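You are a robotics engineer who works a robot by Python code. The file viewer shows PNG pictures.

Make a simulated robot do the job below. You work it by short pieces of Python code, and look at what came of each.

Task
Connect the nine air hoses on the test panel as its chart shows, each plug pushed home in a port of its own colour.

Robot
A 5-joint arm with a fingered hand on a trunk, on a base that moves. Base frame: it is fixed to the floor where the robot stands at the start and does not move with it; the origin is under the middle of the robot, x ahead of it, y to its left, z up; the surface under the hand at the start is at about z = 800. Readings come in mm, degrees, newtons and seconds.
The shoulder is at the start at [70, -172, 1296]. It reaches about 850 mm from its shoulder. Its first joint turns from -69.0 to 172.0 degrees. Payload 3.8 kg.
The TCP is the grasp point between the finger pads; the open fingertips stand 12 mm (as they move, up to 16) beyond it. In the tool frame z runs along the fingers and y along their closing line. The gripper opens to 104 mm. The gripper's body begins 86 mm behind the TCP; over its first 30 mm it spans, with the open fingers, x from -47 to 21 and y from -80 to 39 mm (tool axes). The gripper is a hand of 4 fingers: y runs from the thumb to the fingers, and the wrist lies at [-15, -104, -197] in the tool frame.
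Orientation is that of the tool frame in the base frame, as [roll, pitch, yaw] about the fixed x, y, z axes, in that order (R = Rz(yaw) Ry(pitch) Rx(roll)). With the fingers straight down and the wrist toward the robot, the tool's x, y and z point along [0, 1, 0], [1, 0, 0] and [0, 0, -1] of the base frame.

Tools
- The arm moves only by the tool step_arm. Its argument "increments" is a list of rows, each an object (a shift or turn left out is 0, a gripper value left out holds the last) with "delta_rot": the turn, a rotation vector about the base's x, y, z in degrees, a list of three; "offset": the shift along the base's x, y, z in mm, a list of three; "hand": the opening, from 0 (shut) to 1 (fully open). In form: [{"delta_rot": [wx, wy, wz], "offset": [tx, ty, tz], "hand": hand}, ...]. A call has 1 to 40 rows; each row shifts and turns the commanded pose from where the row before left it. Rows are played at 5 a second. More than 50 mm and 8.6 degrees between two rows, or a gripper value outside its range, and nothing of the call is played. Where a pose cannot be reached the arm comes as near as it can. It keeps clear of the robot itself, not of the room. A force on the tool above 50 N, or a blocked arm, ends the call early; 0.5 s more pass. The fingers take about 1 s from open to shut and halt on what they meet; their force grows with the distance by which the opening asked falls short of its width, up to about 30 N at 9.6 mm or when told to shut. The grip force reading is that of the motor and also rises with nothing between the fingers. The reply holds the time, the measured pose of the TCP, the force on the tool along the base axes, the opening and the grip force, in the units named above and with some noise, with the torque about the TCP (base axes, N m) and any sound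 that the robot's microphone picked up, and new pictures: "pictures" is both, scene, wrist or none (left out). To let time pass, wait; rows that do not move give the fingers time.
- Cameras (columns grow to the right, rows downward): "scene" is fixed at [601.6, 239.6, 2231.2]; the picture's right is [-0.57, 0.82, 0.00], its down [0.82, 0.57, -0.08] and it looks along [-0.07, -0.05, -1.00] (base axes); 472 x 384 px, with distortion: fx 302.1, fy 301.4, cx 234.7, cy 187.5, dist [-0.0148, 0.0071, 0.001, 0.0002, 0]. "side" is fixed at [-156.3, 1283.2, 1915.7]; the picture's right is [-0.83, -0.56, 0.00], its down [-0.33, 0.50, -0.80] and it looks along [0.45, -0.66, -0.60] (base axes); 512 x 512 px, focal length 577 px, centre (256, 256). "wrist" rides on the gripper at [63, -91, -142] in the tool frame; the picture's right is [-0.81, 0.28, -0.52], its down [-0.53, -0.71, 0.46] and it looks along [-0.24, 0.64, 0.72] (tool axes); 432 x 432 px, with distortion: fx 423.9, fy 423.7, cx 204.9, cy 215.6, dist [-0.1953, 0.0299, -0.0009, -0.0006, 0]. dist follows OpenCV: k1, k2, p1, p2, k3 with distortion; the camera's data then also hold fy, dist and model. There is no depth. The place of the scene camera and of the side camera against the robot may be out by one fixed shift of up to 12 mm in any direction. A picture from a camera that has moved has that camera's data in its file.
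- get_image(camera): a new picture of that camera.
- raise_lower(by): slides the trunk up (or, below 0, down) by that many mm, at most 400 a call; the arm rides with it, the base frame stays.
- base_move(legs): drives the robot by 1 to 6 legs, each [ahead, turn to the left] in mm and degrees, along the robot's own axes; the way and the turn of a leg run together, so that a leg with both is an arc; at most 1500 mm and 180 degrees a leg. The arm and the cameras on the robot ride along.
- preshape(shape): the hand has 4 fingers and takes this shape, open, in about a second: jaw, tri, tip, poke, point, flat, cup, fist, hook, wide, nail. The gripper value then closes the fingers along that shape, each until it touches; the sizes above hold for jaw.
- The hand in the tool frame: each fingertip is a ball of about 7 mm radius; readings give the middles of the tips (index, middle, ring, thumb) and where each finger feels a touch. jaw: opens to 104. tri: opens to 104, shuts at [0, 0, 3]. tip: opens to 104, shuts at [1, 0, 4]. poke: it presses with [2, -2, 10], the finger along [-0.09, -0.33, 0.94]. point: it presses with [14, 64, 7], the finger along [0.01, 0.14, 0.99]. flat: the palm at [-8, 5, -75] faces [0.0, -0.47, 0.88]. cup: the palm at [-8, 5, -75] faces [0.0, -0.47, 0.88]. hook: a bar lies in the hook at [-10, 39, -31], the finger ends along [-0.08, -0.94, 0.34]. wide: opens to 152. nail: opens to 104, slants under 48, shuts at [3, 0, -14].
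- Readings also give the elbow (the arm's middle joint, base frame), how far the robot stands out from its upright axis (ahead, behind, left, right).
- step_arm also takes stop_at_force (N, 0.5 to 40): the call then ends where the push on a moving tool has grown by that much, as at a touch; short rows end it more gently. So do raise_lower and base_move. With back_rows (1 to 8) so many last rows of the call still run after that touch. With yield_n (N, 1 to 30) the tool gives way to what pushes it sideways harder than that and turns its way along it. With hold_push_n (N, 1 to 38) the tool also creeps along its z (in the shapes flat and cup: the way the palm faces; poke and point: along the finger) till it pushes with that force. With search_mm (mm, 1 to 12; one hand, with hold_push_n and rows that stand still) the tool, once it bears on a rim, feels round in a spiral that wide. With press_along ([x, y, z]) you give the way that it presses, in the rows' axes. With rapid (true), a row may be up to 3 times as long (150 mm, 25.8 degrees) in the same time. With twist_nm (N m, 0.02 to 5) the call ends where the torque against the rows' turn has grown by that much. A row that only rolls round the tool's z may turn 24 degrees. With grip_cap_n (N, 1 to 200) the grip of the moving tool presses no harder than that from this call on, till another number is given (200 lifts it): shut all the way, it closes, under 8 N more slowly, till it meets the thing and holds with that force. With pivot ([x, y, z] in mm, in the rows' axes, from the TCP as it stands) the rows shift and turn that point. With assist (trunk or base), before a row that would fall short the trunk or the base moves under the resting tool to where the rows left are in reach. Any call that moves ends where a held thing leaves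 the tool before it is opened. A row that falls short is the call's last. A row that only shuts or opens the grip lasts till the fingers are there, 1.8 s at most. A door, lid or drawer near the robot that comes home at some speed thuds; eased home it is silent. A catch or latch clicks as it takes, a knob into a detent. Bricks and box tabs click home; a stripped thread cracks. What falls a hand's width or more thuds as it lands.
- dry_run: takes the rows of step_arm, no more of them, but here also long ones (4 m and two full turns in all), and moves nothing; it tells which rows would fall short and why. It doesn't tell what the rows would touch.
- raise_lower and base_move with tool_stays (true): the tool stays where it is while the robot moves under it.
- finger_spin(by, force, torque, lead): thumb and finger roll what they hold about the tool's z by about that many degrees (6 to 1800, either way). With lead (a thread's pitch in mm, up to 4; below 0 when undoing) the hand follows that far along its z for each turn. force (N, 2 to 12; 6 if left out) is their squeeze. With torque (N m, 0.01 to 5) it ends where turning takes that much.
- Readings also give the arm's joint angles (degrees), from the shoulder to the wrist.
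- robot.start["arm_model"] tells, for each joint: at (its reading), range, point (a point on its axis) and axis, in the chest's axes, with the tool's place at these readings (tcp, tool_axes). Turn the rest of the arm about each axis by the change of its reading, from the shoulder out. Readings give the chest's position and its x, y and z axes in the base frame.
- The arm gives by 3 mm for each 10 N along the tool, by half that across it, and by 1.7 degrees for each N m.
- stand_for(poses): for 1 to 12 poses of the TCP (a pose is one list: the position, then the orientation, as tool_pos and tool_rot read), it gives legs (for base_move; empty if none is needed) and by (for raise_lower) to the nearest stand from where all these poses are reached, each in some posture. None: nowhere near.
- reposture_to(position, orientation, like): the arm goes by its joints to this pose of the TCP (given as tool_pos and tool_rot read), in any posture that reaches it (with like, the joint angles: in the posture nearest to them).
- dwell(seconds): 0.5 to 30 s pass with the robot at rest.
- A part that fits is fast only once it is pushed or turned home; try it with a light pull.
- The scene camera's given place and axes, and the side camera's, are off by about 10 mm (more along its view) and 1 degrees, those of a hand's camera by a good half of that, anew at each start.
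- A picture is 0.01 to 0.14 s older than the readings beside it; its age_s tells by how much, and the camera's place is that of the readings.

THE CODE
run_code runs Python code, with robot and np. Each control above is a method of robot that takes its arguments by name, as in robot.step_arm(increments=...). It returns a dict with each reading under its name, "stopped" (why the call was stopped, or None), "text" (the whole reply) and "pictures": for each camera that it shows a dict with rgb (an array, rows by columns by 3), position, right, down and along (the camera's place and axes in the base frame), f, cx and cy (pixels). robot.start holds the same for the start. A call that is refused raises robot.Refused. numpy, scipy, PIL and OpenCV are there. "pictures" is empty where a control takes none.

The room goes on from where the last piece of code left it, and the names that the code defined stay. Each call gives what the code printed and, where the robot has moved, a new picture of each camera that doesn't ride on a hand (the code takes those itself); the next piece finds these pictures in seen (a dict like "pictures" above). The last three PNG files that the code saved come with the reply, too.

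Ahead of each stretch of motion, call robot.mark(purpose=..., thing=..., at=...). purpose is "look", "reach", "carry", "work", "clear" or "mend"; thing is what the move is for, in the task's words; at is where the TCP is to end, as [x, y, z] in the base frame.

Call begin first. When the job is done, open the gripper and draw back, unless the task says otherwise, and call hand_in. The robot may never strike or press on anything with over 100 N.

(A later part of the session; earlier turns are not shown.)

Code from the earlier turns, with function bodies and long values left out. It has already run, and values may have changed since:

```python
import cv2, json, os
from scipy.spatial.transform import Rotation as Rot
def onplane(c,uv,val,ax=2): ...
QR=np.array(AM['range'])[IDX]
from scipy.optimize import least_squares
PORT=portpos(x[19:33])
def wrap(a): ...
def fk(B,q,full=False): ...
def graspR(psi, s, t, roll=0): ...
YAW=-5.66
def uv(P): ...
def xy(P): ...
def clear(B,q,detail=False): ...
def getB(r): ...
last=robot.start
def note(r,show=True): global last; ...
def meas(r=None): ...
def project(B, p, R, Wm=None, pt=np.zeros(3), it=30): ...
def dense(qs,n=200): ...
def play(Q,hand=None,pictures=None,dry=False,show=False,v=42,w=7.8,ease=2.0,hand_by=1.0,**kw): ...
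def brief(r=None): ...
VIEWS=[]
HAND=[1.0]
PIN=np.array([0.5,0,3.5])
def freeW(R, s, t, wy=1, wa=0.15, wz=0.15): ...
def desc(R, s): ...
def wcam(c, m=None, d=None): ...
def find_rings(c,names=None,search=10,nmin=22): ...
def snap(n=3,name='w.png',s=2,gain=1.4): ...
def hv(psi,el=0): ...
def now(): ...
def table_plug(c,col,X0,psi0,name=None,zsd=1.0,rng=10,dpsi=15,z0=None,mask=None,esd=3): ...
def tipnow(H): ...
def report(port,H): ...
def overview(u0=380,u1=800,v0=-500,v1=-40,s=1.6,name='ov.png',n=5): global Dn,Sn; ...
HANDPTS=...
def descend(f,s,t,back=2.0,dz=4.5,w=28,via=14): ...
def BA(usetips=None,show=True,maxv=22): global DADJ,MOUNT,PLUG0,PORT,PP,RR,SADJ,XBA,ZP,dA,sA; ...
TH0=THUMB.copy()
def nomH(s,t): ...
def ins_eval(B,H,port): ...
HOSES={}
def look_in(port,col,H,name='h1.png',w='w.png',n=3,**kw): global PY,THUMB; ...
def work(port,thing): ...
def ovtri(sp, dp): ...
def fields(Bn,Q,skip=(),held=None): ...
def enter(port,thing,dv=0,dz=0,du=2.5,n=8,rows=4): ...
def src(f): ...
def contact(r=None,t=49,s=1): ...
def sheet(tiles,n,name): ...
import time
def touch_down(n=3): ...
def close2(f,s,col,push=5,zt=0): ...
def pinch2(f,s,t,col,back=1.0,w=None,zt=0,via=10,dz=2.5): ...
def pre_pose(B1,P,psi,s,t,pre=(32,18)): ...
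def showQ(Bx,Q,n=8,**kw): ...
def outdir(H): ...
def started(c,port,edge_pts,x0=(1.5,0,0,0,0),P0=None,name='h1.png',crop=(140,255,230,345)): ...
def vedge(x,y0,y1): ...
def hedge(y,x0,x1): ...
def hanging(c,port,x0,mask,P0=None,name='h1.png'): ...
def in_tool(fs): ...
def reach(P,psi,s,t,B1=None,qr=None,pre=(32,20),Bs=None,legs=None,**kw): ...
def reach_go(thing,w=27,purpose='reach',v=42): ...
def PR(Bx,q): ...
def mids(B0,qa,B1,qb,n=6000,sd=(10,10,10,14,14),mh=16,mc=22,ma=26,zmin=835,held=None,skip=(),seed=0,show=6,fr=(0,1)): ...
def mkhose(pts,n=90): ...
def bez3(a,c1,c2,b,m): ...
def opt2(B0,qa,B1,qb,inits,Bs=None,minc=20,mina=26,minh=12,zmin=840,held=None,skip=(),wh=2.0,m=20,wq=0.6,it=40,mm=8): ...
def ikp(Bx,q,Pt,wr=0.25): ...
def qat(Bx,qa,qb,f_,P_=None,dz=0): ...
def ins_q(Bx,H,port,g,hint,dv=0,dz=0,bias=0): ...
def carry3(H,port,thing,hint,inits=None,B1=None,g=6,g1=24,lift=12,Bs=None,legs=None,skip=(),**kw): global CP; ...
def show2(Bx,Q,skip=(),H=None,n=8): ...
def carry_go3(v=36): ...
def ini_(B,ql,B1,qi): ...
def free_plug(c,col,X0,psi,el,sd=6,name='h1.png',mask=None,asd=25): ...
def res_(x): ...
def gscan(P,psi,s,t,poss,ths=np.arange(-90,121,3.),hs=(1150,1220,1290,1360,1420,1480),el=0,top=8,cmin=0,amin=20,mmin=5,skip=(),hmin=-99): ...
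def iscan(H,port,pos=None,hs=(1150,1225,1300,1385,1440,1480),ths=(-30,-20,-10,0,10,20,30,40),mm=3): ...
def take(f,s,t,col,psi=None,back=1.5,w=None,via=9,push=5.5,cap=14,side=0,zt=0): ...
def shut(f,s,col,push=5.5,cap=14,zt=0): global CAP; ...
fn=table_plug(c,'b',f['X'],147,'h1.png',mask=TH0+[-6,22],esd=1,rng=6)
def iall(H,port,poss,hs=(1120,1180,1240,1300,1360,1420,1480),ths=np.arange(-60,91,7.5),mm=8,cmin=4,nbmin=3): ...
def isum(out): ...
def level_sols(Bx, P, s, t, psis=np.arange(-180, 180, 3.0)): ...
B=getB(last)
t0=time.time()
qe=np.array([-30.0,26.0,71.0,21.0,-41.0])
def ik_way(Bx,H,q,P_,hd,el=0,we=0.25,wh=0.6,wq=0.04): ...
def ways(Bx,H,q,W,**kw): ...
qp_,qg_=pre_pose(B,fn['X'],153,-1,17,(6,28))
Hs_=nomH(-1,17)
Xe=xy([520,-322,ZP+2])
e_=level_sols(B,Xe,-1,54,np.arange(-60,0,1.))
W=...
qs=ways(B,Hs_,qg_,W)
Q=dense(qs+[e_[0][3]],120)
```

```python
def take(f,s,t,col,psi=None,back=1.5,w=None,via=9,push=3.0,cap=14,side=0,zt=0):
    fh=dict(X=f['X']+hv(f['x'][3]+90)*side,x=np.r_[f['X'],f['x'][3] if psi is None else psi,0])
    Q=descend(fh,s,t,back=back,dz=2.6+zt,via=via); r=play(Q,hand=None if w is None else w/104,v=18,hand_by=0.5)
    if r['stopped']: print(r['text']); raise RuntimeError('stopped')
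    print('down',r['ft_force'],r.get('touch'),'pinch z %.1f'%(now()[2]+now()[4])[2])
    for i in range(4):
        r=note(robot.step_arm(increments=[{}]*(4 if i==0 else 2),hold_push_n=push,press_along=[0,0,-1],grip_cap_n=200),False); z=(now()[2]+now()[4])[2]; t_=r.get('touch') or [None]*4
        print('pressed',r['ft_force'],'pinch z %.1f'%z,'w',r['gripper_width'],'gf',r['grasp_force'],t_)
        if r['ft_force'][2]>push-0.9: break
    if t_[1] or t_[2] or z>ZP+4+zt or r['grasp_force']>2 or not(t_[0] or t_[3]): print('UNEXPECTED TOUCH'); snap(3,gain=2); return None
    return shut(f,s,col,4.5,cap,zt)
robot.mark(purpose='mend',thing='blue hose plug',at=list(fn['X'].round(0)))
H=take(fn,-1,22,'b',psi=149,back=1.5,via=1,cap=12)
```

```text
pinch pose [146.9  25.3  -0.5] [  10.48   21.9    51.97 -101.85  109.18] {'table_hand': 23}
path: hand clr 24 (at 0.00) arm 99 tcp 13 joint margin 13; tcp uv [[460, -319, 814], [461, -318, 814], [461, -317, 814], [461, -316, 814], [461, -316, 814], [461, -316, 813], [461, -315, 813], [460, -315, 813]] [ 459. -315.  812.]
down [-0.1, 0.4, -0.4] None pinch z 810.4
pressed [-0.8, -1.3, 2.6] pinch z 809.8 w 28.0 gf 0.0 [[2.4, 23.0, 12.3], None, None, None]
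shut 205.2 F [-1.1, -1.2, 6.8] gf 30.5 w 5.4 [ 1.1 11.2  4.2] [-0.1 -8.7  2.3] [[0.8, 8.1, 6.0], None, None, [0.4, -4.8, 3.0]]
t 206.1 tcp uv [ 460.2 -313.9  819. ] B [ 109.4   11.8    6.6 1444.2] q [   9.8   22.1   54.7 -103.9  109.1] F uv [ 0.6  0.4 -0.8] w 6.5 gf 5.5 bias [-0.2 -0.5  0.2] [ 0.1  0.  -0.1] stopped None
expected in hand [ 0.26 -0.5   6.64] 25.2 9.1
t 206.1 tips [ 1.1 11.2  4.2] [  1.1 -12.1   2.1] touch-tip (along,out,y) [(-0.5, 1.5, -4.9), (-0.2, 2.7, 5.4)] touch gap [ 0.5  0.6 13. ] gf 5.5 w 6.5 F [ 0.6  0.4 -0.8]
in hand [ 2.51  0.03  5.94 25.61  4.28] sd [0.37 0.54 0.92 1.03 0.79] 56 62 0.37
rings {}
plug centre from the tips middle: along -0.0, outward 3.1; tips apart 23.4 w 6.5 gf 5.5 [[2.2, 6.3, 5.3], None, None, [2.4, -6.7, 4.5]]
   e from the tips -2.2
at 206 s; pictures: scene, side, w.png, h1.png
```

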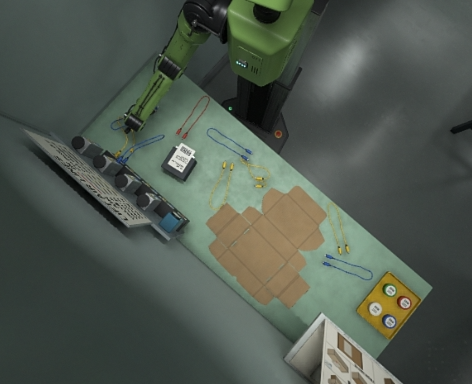

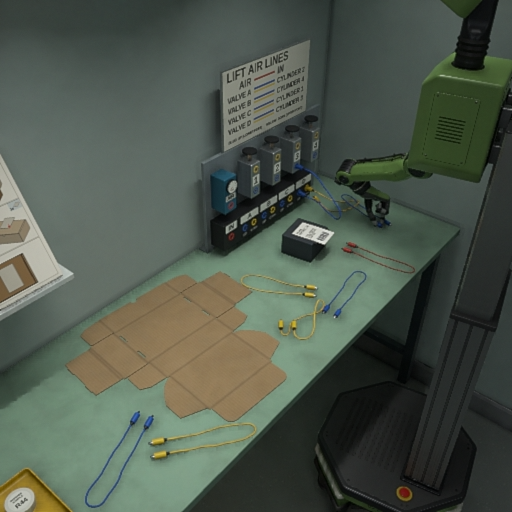

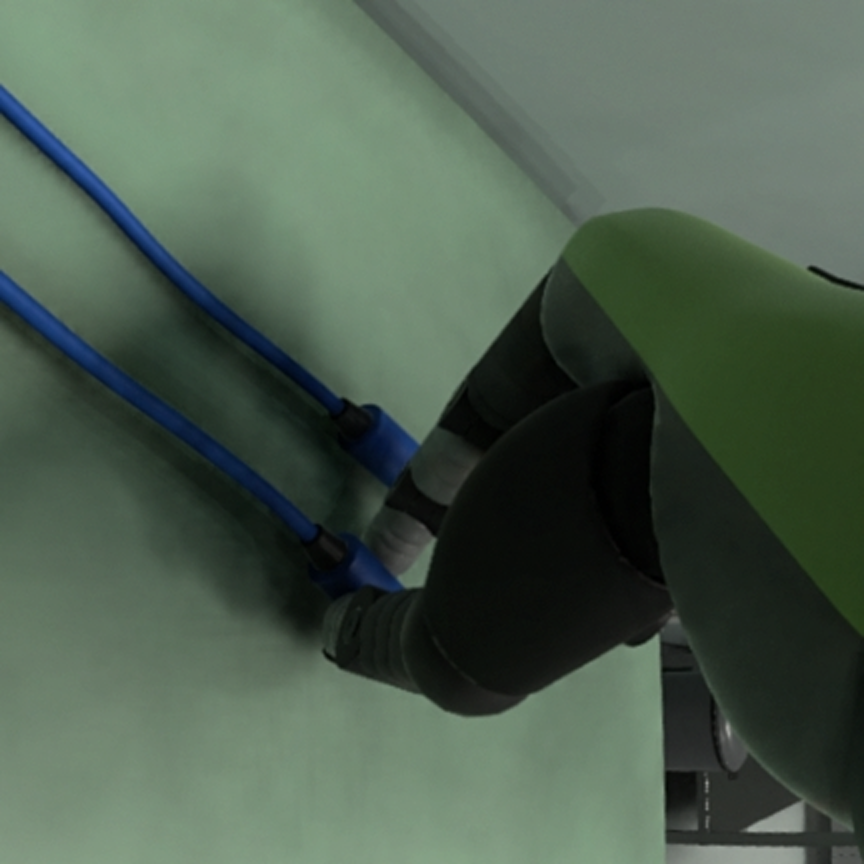

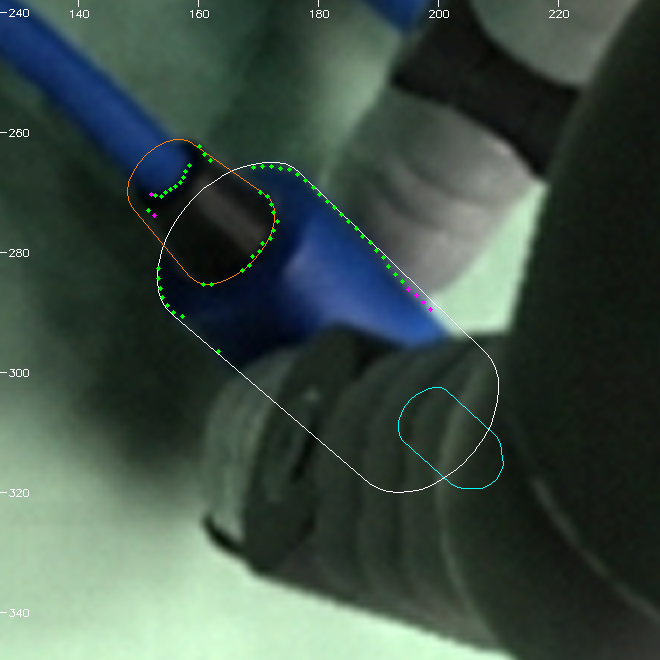

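```python
B,q0,pin,R0,bias=now()
W=[(432,-308,824,166,0),(392,-308,830,180,0),(356,-330,836,215,0),(350,-363,840,260,0),(387,-372,840,300,8),(450,-350,835,325,18),(500,-328,826,328,25)]
qs=ways(B,H,q0,W); Rg=graspR(-39,-1,54); qe,Re=project(B,xy([520,-322,ZP+9]),Rg,freeW(Rg,-1,54,1,0.01,0.08),PIN); print(desc(Re,-1),qe)
Q=dense(qs+[qe],160); show2(B,Q,H=H,n=12)
robot.mark(purpose='carry',thing='blue hose plug',at=list(xy([520,-322,815]).round(0)))
r=play(Q,v=40,ease=2.0); brief(); contact(t=H['t'],s=-1); print(r.get('heard'))
c=snap(3,gain=1.6); overview(230,800,-500,-40,1.5)
```

```text
(432, -308, 824, 166, 0) [   0.   23.   70. -107.  103.] roll -3
(392, -308, 830, 180, 0) [ -11.   24.   85. -104.   95.] roll -7
(356, -330, 836, 215, 0) [-26.  29.  98. -88.  68.] roll -16
(350, -363, 840, 260, 0) [-37.  35. 102. -65.  35.] roll -22
(387, -372, 840, 300, 8) [-36.  35. 100. -52.  -4.] roll -29
(450, -350, 835, 325, 18) [-36.  35.  95. -26. -24.] roll -19
(500, -328, 826, 328, 25) [-31.  32.  80.   4. -27.] roll -2
[-38.9  52.9   0. ] [-25.39  28.09  69.14  16.94 -36.43]
hand [ 7. 16. 21. 24. 26. 27. 28. 26. 24. 23. 20.  8.] min 7 arm min 90 hoses [43. 50. 67. 62. 81. 85. 85. 85. 85. 85. 66. 47.] min 43 margin 8
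    [[459, -313, 815], [438, -309, 825], [413, -307, 830], [380, -311, 835], [362, -325, 838], [343, -351, 841], [353, -364, 843], [386, -372, 843], [435, -357, 839], [474, -338, 835], [501, -327, 829], [520, -322, 816]]
    nose heading/elev [(157, 0), (163, 0), (172, 0), (-174, 0), (-152, 0), (-126, 0), (-98, 0), (-61, 3), (-39, 8), (-31, 14), (-31, 19), (-28, 27)]
t 212.6 tcp uv [ 518.3 -322.   819.4] B [ 109.4   11.9    6.6 1444.3] q [-25.6  28.5  70.1  15.6 -35.9] F uv [ 1.5 -1.5  2.9] w 3.8 gf 4.7 bias [-1.   0.  -1.1] [-0.  -0.   0.1] stopped None
t 212.6 tips [0.1 6.3 3.4] [-1.6 -7.1  1.7] touch-tip (along,out,y) [(-1.4, 2.9, -4.6), (-3.0, 5.5, 4.0)] touch gap [ 0.9 -0.3  4.8] gf 4.7 w 3.8 F [ 1.5 -1.5  2.9]
None
at 213 s; pictures: scene, side, w.png, ov.png
```

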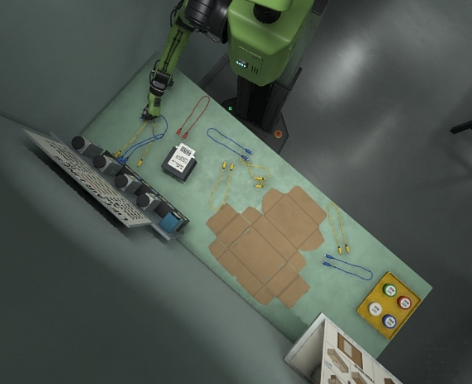

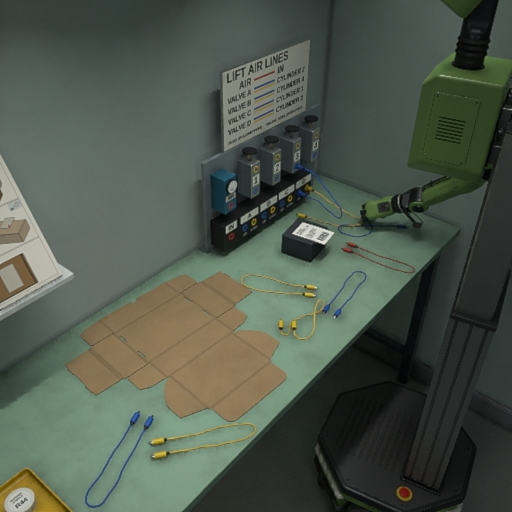

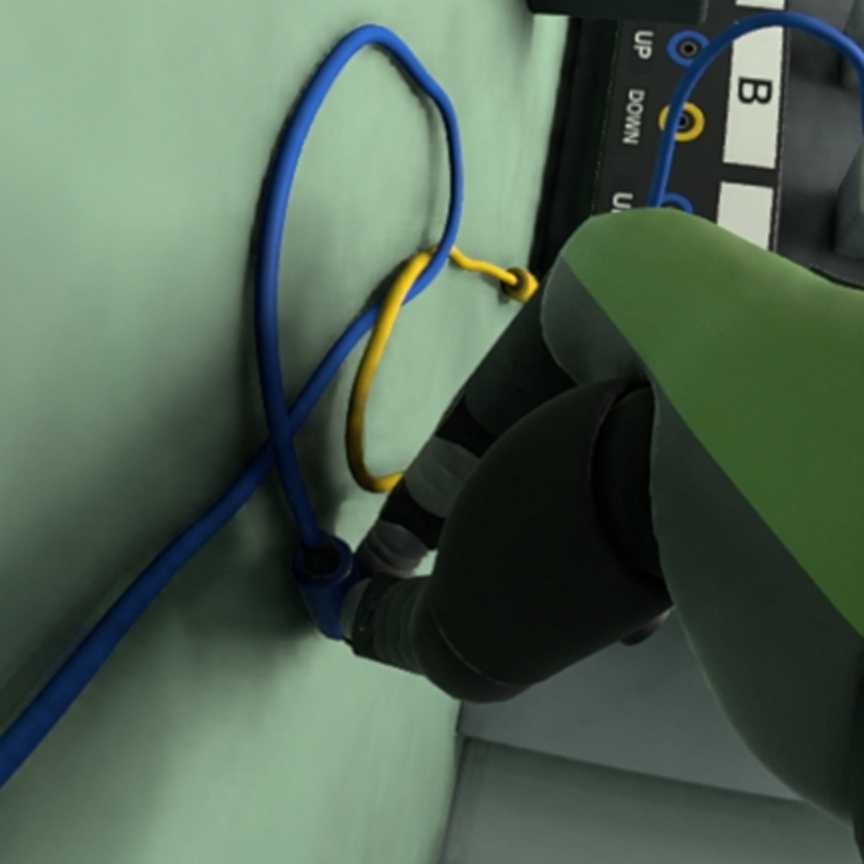

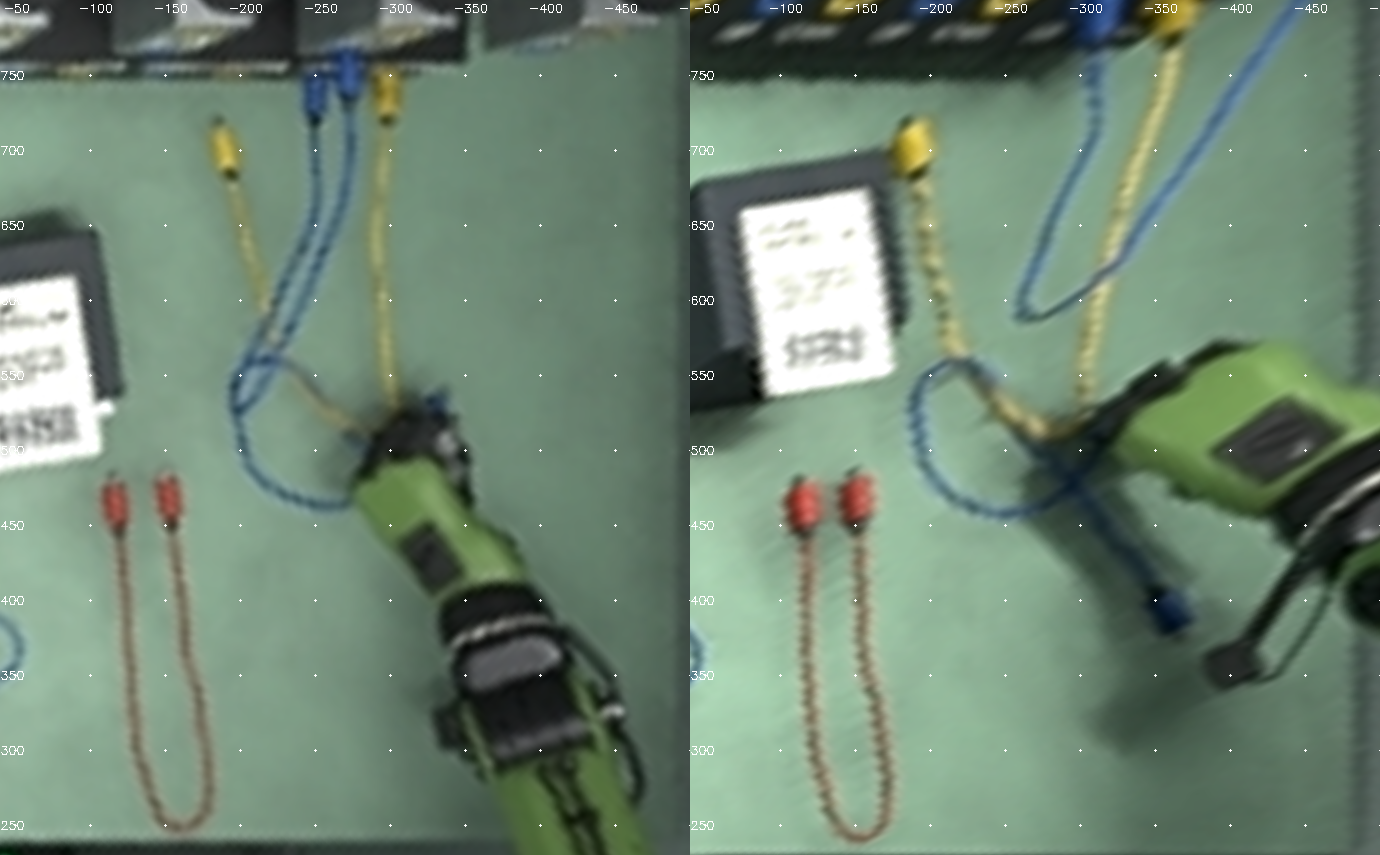

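```python
robot.mark(purpose='reach',thing='blue hose plug',at=list(meas()[0].round(0)))
r=note(robot.step_arm(increments=[{'offset':[0,0,2.5],'hand':27/104},{}],grip_cap_n=200),False); HAND[0]=27/104; brief(); print(r.get('touch'))
c=snap(4,gain=1.9); B,q0,pin,R0,bias=now(); X0=np.r_[pin[:2],ZP]
fn=table_plug(c,'b',X0,-36,'h1.png',mask=TH0+[-6,22],esd=4,rng=10,dpsi=20); print(uv(pin+bias).round(1),desc(R0,-1))
```

```text
t 213.5 tcp uv [ 518.7 -321.2  820.6] B [ 108.9   11.4    6.6 1444. ] q [-25.9  28.7  70.6  15.4 -35.7] F uv [-0.1 -0.5  0.1] w 25.0 gf 0.1 bias [ 0.5  1.2 -1. ] [-0.1 -0.  -0.1] stopped None
None
on bench [ 518.98 -332.07  806.73] [-40.86   0.19] sd [1.81 0.42 0.63 0.77 0.69] 92 92 0.2
[ 520.6 -322.9  818.4] [-39.   52.4  -0.3]
at 214 s; pictures: scene, side, w.png, h1.png
```

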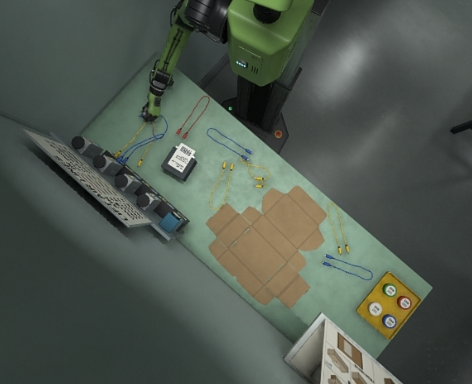

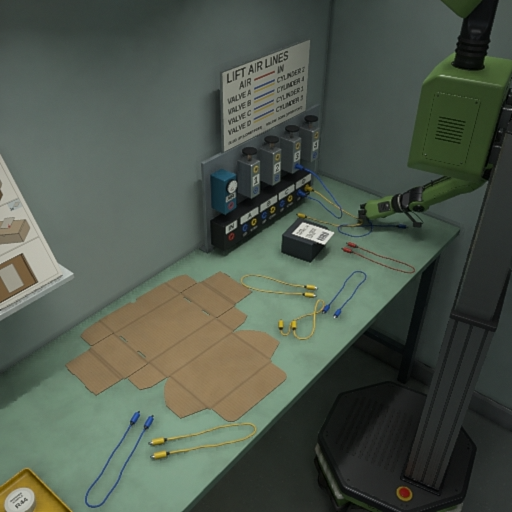

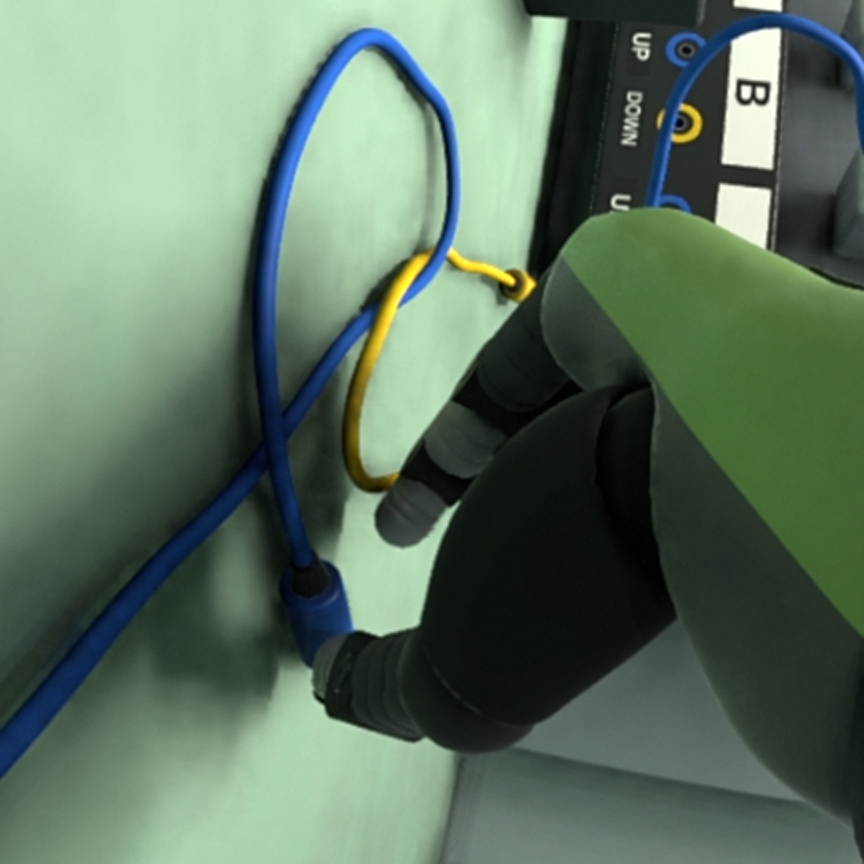

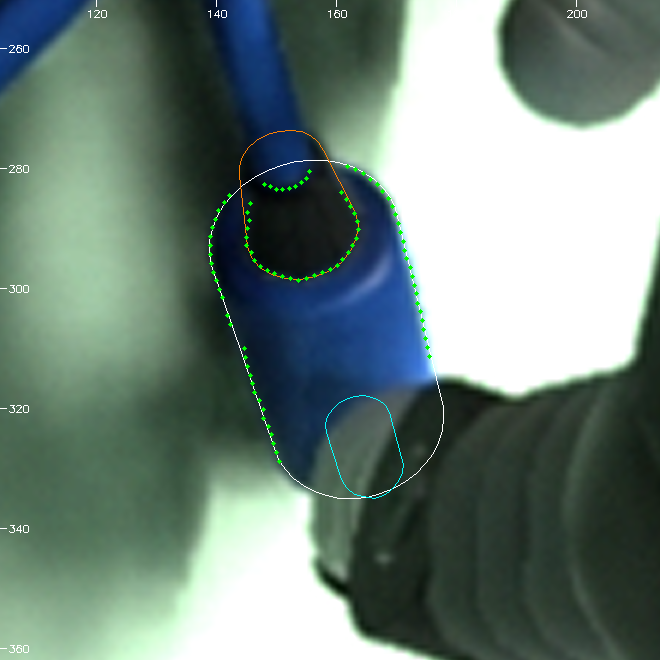

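```python
Xt=ovtri((395,-360),(395,-360)) if False else None
for t_ in (52,54,56):
    Rg=graspR(fn['x'][3],-1,t_); qg,Rg=project(B,np.r_[fn['X'][:2],ZP+2],Rg,freeW(Rg,-1,t_,1,0.01,0.08),PIN); p,R=fk(B,qg)[:2]
    print(t_,desc(Rg,-1),qg.round(0),clear(B,qg,True),'camera',uv(p+R@np.array([63,-91,-142.])).round(0))
print(HANDPTS)
```

```text
52 [-40.8  51.3   0. ] [-24.  28.  67.  17. -34.] {'table_hand': 15} camera [ 342. -319.  851.]
54 [-40.6  51.6   0. ] [-24.  28.  67.  17. -35.] {'table_hand': 15} camera [ 342. -319.  850.]
56 [-40.4  51.9   0. ] [-24.  28.  67.  17. -35.] {'table_hand': 15} camera [ 341. -320.  849.]
[[   8.     0.  -100.    16. ]
 [ -32.     0.  -100.    16. ]
 [   8.   -45.  -120.    18. ]
 [ -32.   -45.  -120.    18. ]
 [   8.    22.   -85.    16. ]
 [ -32.    22.   -85.    16. ]
 [  63.   -91.  -142.    20. ]
 [  30.   -80.  -148.    10. ]
 [ -15.   -60.  -140.    36. ]
 [  -5.   -42.   -75.    18. ]
 [  -2.   -30.   -35.    11. ]
 [   7.    34.   -55.    10. ]
 [   4.    26.   -25.     9. ]
 [ -10.    10.   -34.     9. ]
 [ -27.     8.   -40.     9. ]
 [ -29.    24.   -35.5    9. ]
 [ -11.    26.   -32.     9. ]
 [ -30.    30.   -60.    11. ]]
at 214 s; pictures: none, as the robot has not moved
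```

```python
robot.mark(purpose='reach',thing='blue hose plug',at=list(fn['X'].round(0)))
H=take(fn,-1,56,'b',psi=-37,back=2.0,via=7,cap=14,w=27.5)
```

```text
pinch pose [-37.1  56.5  -0. ] [-23.49  27.4   62.18  24.77 -40.18] {'table_hand': 13}
path: hand clr 14 (at 0.99) arm 84 tcp 13 joint margin 40; tcp uv [[518, -322, 822], [516, -325, 821], [515, -327, 821], [514, -328, 821], [513, -329, 820], [513, -330, 819], [513, -330, 817], [514, -330, 815]] [ 515. -330.  813.]
down [0.4, -0.5, 0.4] None pinch z 809.6
pressed [-1.3, -0.1, 3.0] pinch z 806.7 w 26.3 gf 0.1 [[3.4, 21.5, 11.5], None, None, [3.0, -24.6, 11.8]]
shut 217.0 F [0.5, 1.9, 6.9] gf 30.1 w 6.6 [0.5 9.9 5. ] [  0.  -12.1   2.8] [[0.6, 8.1, 7.6], None, None, [0.1, -7.7, 3.3]]
t 218.2 tcp uv [ 515.4 -330.5  813.5] B [ 109.5   11.8    6.6 1444.4] q [-24.   27.9  63.2  24.3 -39.8] F uv [-0.4 -0.7  1. ] w 6.8 gf 6.5 bias [-0.5  0.5 -1.3] [ 0.1  0.  -0. ] stopped None
expected in hand [-0.01 -0.5   3.56] 57.1 -3.9
t 218.2 tips [0.6 9.8 4.3] [  0.6 -13.5   2.6] touch-tip (along,out,y) [(-1.0, -0.3, -5.8), (0.7, 0.1, 3.7)] touch gap [-0.2  0.6 13.8] gf 6.5 w 6.8 F [-0.4 -0.7  1. ]
in hand [ 0.55 -1.97  3.6  56.82 -0.87] sd [0.38 0.53 0.94 0.36 0.95] 66 69 0.24
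rings {'Bb': ([-0.2, -0.8], 12.14, 47)}
plug centre from the tips middle: along 0.2, outward 0.0; tips apart 23.4 w 6.8 gf 6.5 [[0.9, 4.0, 3.3], None, None, [0.3, -9.8, 3.2]]
   e from the tips -3.5
at 218 s; pictures: scene, side, w.png, h1.png
```

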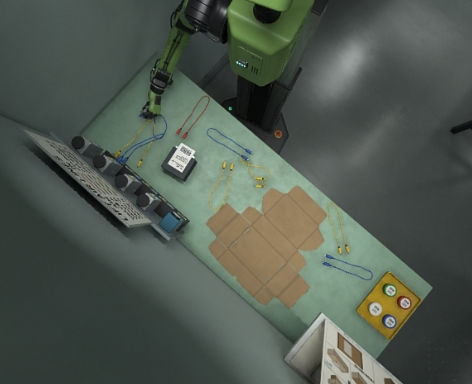

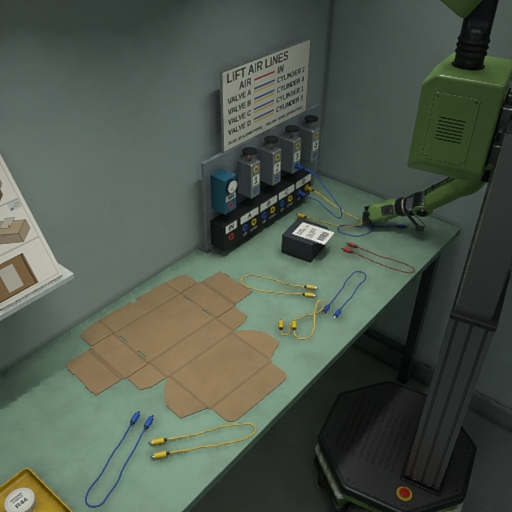

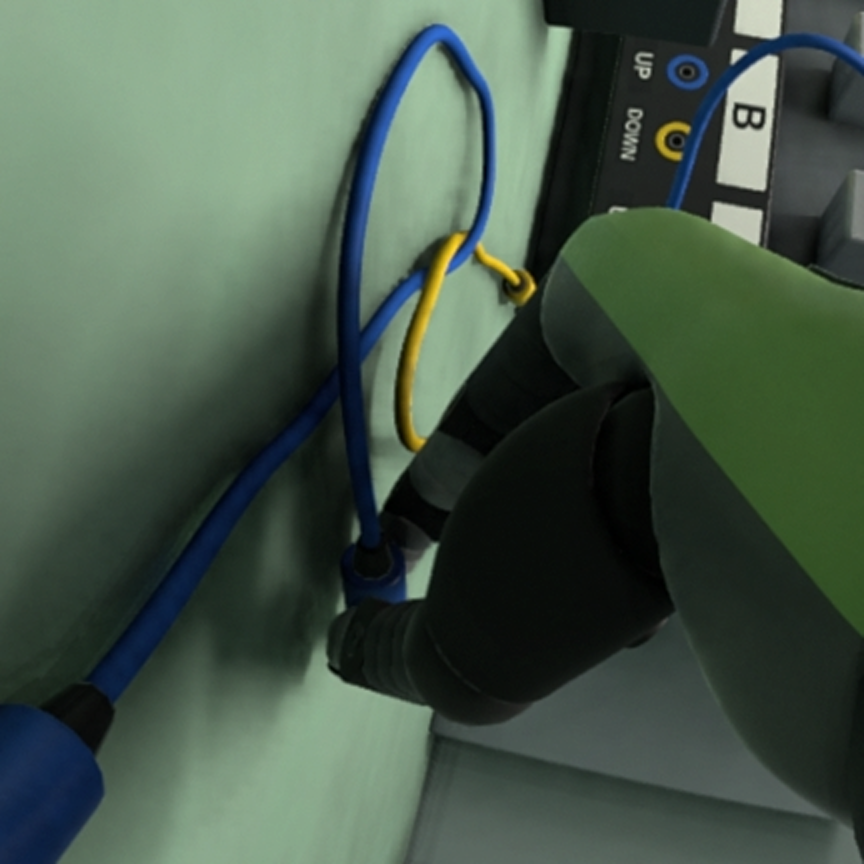

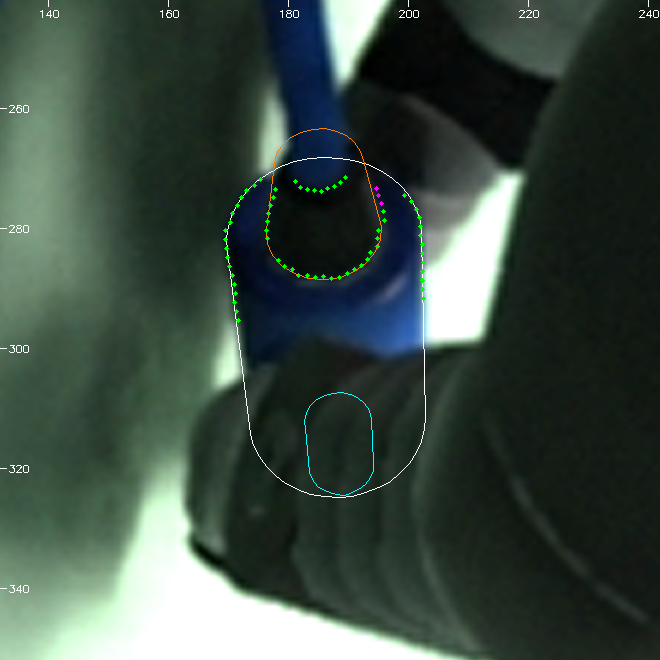

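```python
HOSES['y1']=mkhose([(712,-272,870),(680,-272,866),(640,-273,853),(600,-278,835),(560,-288,815),(525,-292,805),(508,-275,806),(525,-245,807),(560,-217,803),(620,-202,803),(685,-192,806)])
B,q0,pin,R0,bias=now(); print(ins_eval(B,H,'4b'))
def ini_(B,ql,B1,qi): return [[ikp(B,(ql+qi)/2,xy([600,-335,915]))],[(ql+qi)/2]]
carry3(H,'4b','blue hose plug',-72,ini_,lift=0,minh=25,minc=25)
```

```text
[{'roll': -73, 'q': array([   3.,   26.,   88.,  -54., -121.]), 'm': 48, 'ch': 30, 'ca': 125, 'nb': 19}]
roll -72 [  -3.   28.   95.  -56. -117.] clr [23, 157, 25] margin [49.]
cost 621
hand [ 4. 23. 44. 65. 83. 77. 48. 23.] min 4 arm min 86 hoses [12. 19. 27. 33. 40. 52. 37. 25.] min 12 margin 42
    [[518, -332, 812], [544, -330, 835], [571, -326, 859], [598, -322, 883], [623, -318, 907], [649, -315, 933], [673, -312, 959], [698, -308, 985]]
    nose heading/elev [(-32, 0), (-27, 5), (-21, 9), (-16, 11), (-10, 11), (-6, 9), (-2, 5), (0, 0)]
at 218 s; pictures: none, as the robot has not moved
```

```python
carry_go3()
H1=look_in('4b','b',H,sx=2,st=4,se=4,dts=(-4,0,4),rng=2.4)
```

```text
command offset [0.3 0.3 2.3]
  path clr hand 1 arm 86 plugs/hoses 14 margin 42 [[518, -332, 812], [570, -326, 857], [621, -319, 905], [668, -313, 952], [716, -308, 985]]
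t 221.3 tcp uv [ 712.7 -305.9  988.5] B [ 109.3   11.6    6.6 1444.4] q [   0.5   27.2   91.5  -54.8 -118.8] F uv [0.5 1.  0.3] w 6.4 gf 6.2 bias [-1.  -0.9 -0.5] [ 0.1  0.1 -0.1] stopped None
t 221.3 tips [1.  9.9 4.1] [  0.6 -13.5   2.6] touch-tip (along,out,y) [(-0.3, 0.4, -4.2), (-0.1, 0.1, 5.5)] touch gap [ 0.8  1.5 13.7] gf 6.2 w 6.4 F [0.5 1.  0.3]
in hand [ 0.87 -0.71  4.81 57.23 -2.58] sd [0.36 0.5  0.84 0.53 0.89] 68 69 0.21
rings {}
plug centre from the tips middle: along 1.1, outward 0.8; tips apart 23.5 w 6.4 gf 6.2 [[1.5, 5.7, 4.1], None, None, [0.7, -8.0, 2.6]]
   e from the tips -2.6
nose-port uv [-5.6 -0.4  2.1] axis off deg [-0.9  2.1]
at 221 s; pictures: scene, side, w.png, h1.png
```

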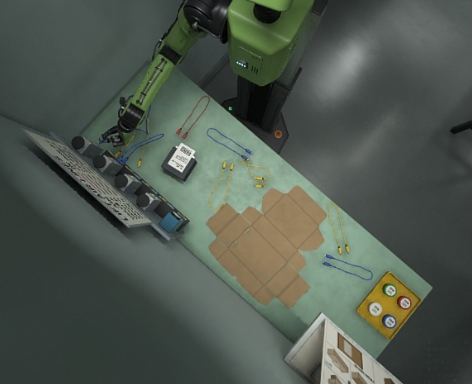

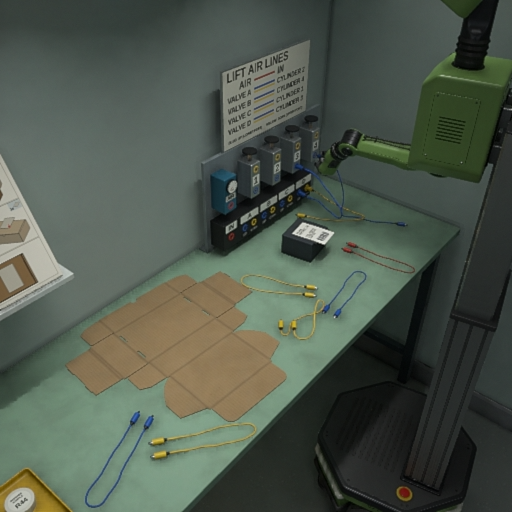

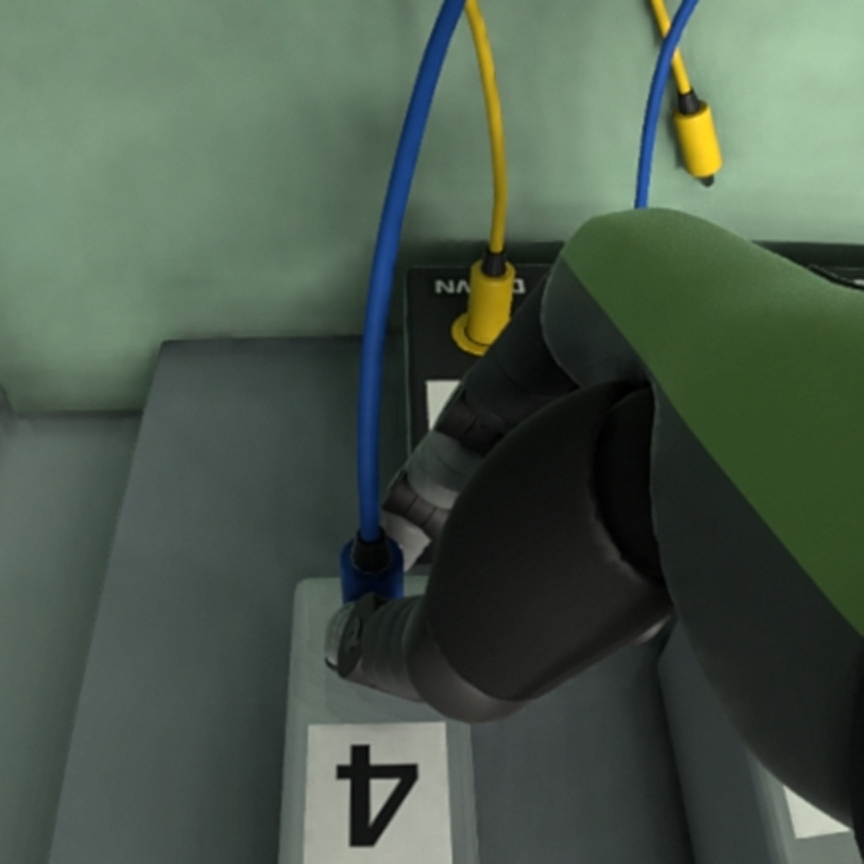

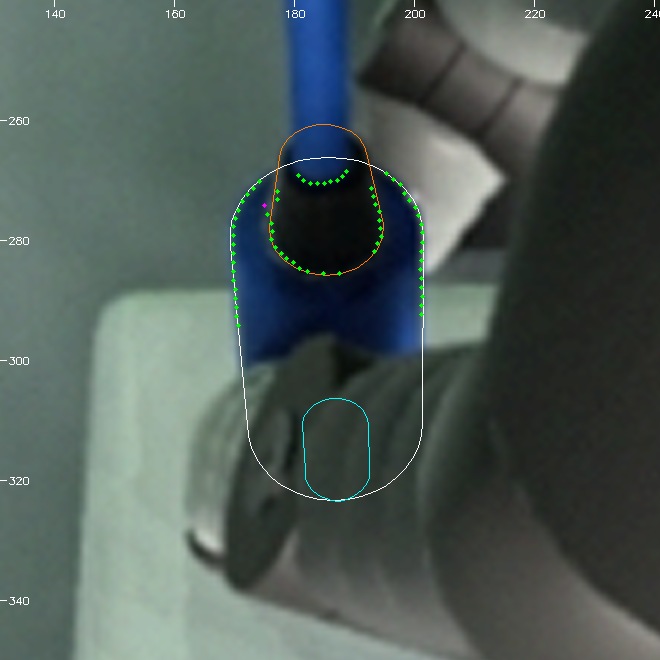

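```python
def corner(c,px,w=4):
    g=cv2.cvtColor(np.clip(c['rgb'],0,255).astype(np.uint8),cv2.COLOR_RGB2GRAY).astype(np.float32)
    return cv2.cornerSubPix(g,np.array([[px]],np.float32),(w,w),(-1,-1),(cv2.TERM_CRITERIA_EPS+cv2.TERM_CRITERIA_MAX_ITER,40,0.01))[0,0].astype(float)
def onface(c,px,u=None):
    w=wcam(c); o=np.array(w['position'],float); d=onplane(w,px,o[2]-100)-o if True else None
    d=d*np.sign(d@np.array(w['along'])); n=hv(YAW); u=uv(PORT['4b'])[0] if u is None else u
    return o+d*(u-o@n)/(d@n)
old=[v for v in VIEWS if abs(v['read']['time_s']-182.4)<0.2][-1]; rg=find_rings(old); print({k:(uv(f_['X']-PORT[k]).round(1),f_['n']) for k,f_ in rg.items()})
Lo=[uv(onface(old,corner(old,p_,3))-PORT['4b']).round(1) for p_ in ((176.5,138),(214.5,111),(219,158),(184.5,186))]; print(Lo)
c=VIEWS[-1]; print([uv(onface(c,corner(c,p_,3))-PORT['4b']).round(1) for p_ in ((154,362),(222,361))])
for k in ('3b','2b','1b'): print(k,uv(PORT[k]).round(1),uv(PORT[k[0]+'y']).round(1))
```

```text
{'Cy': (array([0. , 1.3, 2. ]), 22), '3y': (array([-0. , -0.5,  1. ]), 28), '4b': (array([0. , 0.2, 0.9]), 40), '4y': (array([-0. ,  0. ,  0.7]), 48)}
[array([ 0. , 15.9, 55.4]), array([  0. , -16.1,  55.2]), array([  0. , -16.4,  21.7]), array([ 0. , 15.9, 21.6])]
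[array([ -0. , -16. ,  21.4]), array([ 0. , 16.3, 20.8])]
3b [ 743.5 -199.   987. ] [ 743.5 -199.  1062.7]
2b [743.5 -89.1 987. ] [ 743.5  -89.1 1062.7]
1b [743.5  20.8 987. ] [ 743.5   20.8 1062.7]
at 221 s; pictures: none, as the robot has not moved
```

```python
def label_off(c,port,pxs):
    P_=PORT[port[0]+'b']; o=[]
    for p_ in pxs:
        d=uv(onface(c,corner(c,p_,3))-P_); nom=np.array([0,np.sign(d[1])*16.15,20.75 if d[2]<38 else 54.4]); o.append(d-nom)
    print('label offset',np.round(o,1).tolist()); return np.mean(o,0)
r=enter('4b','blue hose plug',dv=1.0,dz=-2.0,du=2.5,n=6,rows=4); contact(t=57,s=-1)
H2=look_in('4b','b',H1,sx=2,st=4,se=4,dts=(0,),rng=2.4)
```

```text
t 222.9 tcp uv [ 720.8 -304.6  985.9] B [ 107.3   12.     6.6 1444.1] q [   2.2   26.5   89.1  -54.1 -119.7] F uv [-4.2 -1.   0.1] w 6.3 gf 14.0 bias [ 1.1 -0.4  1. ] [-0.1 -0.1 -0.1] stopped None
   heard None [[1.5, 5.4, 3.9], None, None, [0.5, -8.0, 3.6]] None
t 222.9 tips [1.  9.9 4.1] [  0.9 -12.7   3.3] touch-tip (along,out,y) [(-0.4, 0.3, -4.5), (0.5, -0.2, 4.7)] touch gap [-0.3  1.  13.4] gf 14.0 w 6.3 F [-4.2 -1.   0.1]
in hand [ 1.35 -0.53  3.87 56.84 -5.24] sd [0.35 0.5  0.83 0.52 0.92] 70 70 0.18
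rings {}
plug centre from the tips middle: along -0.2, outward 0.4; tips apart 22.6 w 6.3 gf 14.0 [[1.5, 5.4, 3.9], None, None, [0.5, -8.0, 3.6]]
   e from the tips -1.6
nose-port uv [ 0.7  0.6 -0.2] axis off deg [-1.4  4.7]
at 223 s; pictures: scene, side, w.png, h1.png
```

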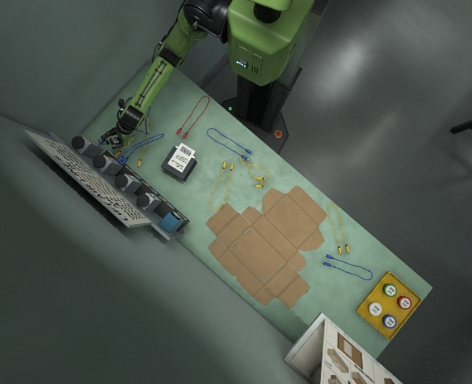

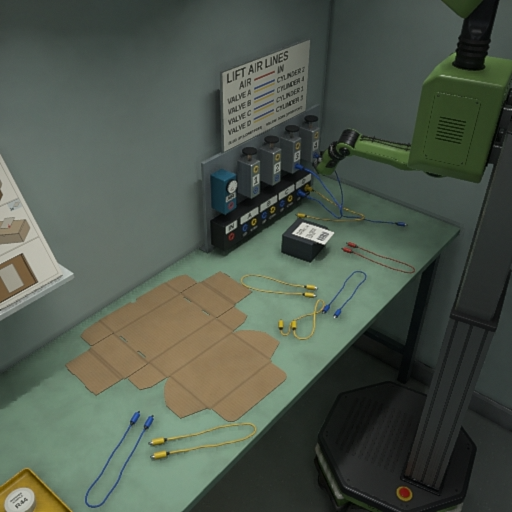

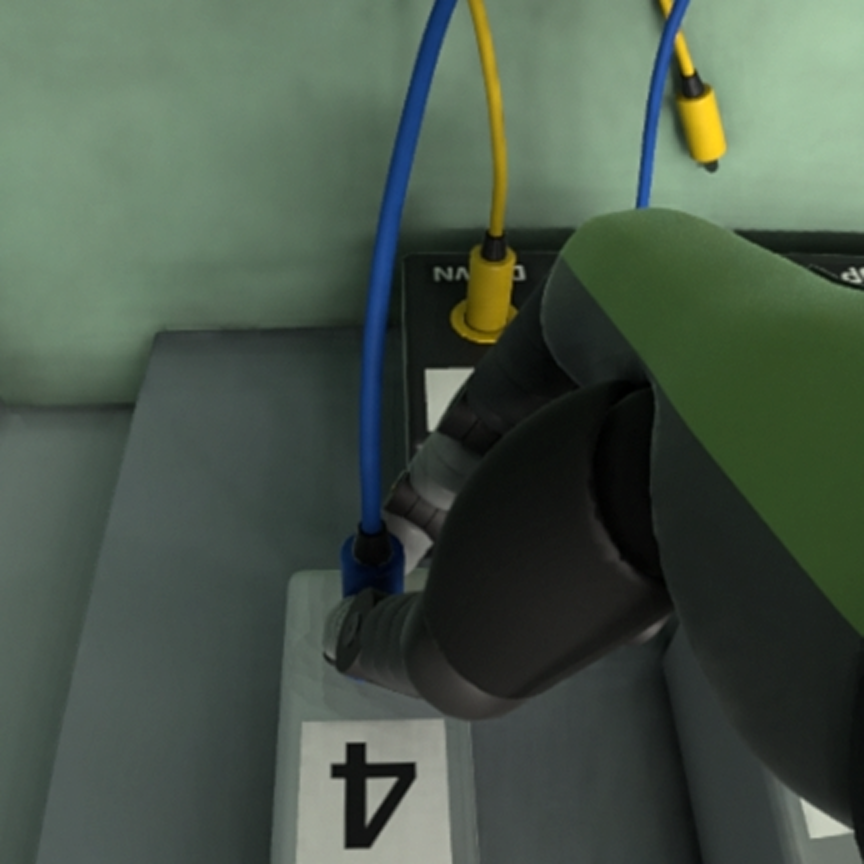

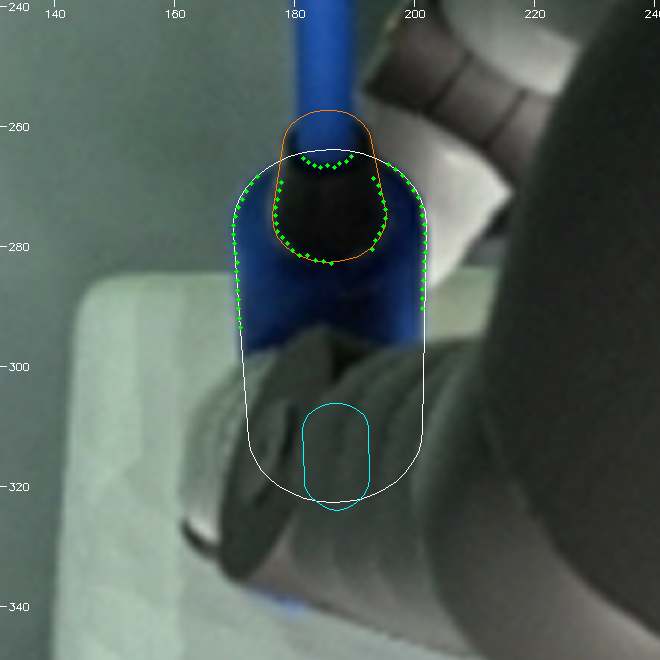

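```python
def home(port,thing,H,n=16,cap=22,rows=7,k=0.8):
    T,a=tipnow(H); a=uv(a); d_=xy([0,np.clip(a[1]*21*k,-2.5,2.5),np.clip(a[2]*21*k,-2.5,2.5)]); print('straighten',uv(d_).round(1)); work(port,thing)
    r=note(robot.step_arm(increments=[{'offset':list(d_*0.7)},{'offset':list(d_*0.3)}]+[{}]*(rows-2),hold_push_n=n,press_along=list(hv(YAW)),grip_cap_n=cap),False); brief(); print('   heard',r.get('heard'),r['stopped']); contact(t=H['t'],s=H['s']); report(port,H); return r
r=home('4b','blue hose plug',H2)
```

```text
straighten [-0.  -0.4  1.4]
t 224.5 tcp uv [ 724.7 -306.1  985.4] B [ 106.1   12.2    6.6 1442.2] q [   3.6   26.2   87.6  -54.3 -120.3] F uv [-15.4   1.7  -1.8] w 5.5 gf 21.7 bias [ 0.  -0.8  2.7] [ 0.  -0.1 -0. ] stopped None
   heard None None
t 224.5 tips [1.  9.9 4.1] [  1.8 -12.    2. ] touch-tip (along,out,y) [(-0.2, -0.2, -4.0), (0.6, 0.2, 5.4)] touch gap [ 1.4 -0.  12.5] gf 21.7 w 5.5 F [-15.4   1.7  -1.8]
nose-port uv [ 4.9 -0.9 -1.4] axis off deg [-1.7  4.4]
at 225 s; pictures: scene, side
```

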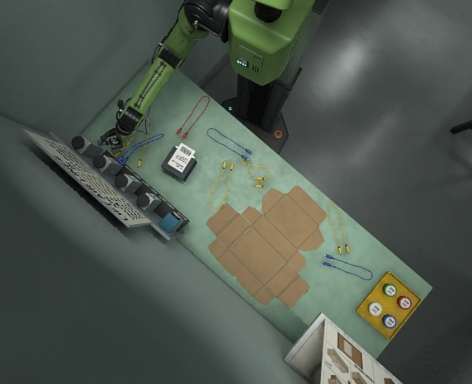

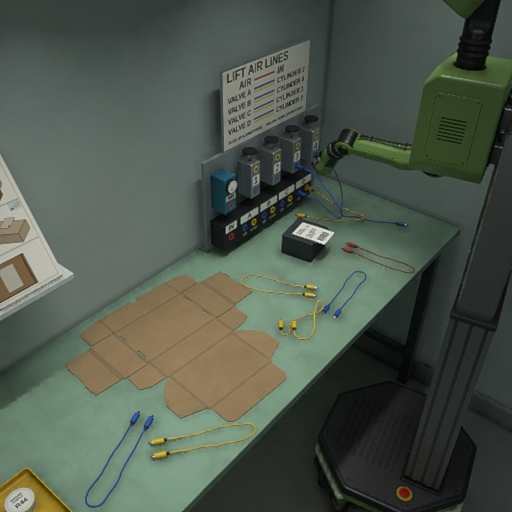

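```python
H3=look_in('4b','b',H2,sx=3,st=4,se=6,dts=(0,),rng=3.6); c=VIEWS[-1]; label_off(c,'4b',((146,358),(224,357)))
```

```text
in hand [ 2.22 -0.05  3.1  55.62 -6.1 ] sd [0.35 0.53 0.88 0.4  1.16] 68 69 0.19
rings {}
plug centre from the tips middle: along -0.5, outward 0.7; tips apart 22.0 w 5.5 gf 21.7 [[0.9, 5.9, 3.8], None, None, [1.7, -6.6, 2.6]]
   e from the tips -5.7
nose-port uv [ 3.8 -0.7 -1.5] axis off deg [-0.8  5.5]
label offset [[-0.0, -2.1, -0.0], [-0.0, 0.1, 0.3]]
at 225 s; pictures: w.png, h1.png
```

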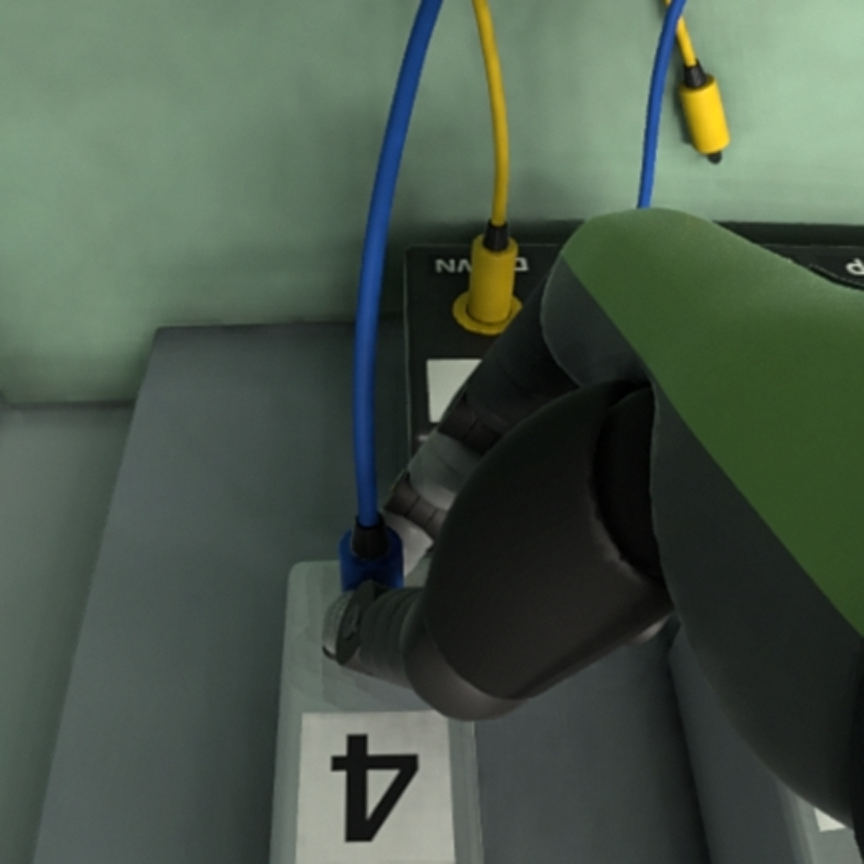

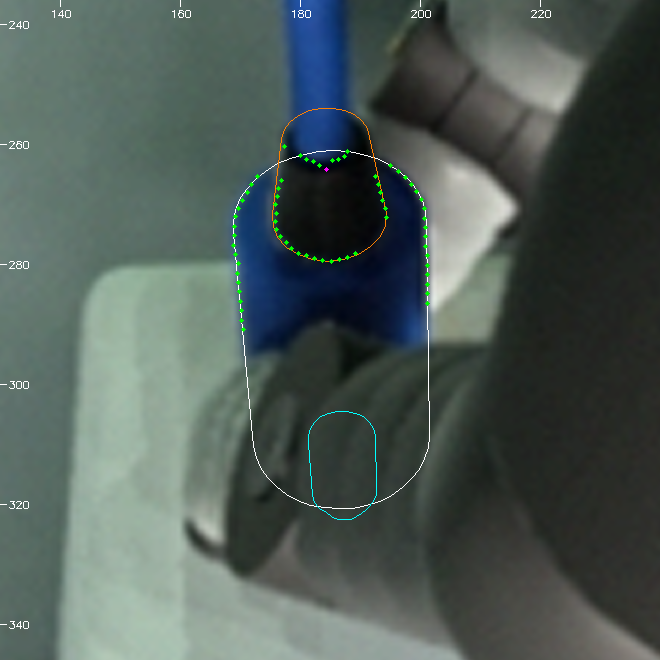

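```python
r=home('4b','blue hose plug',H3,n=19,cap=24,k=1.1)
```

```text
straighten [ 0.  -0.3  2.2]
t 226.1 tcp uv [ 729.5 -305.4  986.2] B [ 105.6   12.3    6.6 1442.2] q [   4.6   25.9   86.7  -54.6 -120.9] F uv [-16.7   1.1  -2.1] w 5.1 gf 24.0 bias [ 0.9 -0.9  3.2] [-0.  -0.2  0.1] stopped None
   heard snap None
t 226.1 tips [1.  9.9 4.1] [  1.8 -12.    2. ] touch-tip (along,out,y) [(0.4, 0.9, -4.0), (1.2, -0.5, 5.2)] touch gap [ 1.4  1.9 12.7] gf 24.0 w 5.1 F [-16.7   1.1  -2.1]
nose-port uv [ 8.3  0.  -0.9] axis off deg [-0.8  5.3]
at 226 s; pictures: scene, side
```

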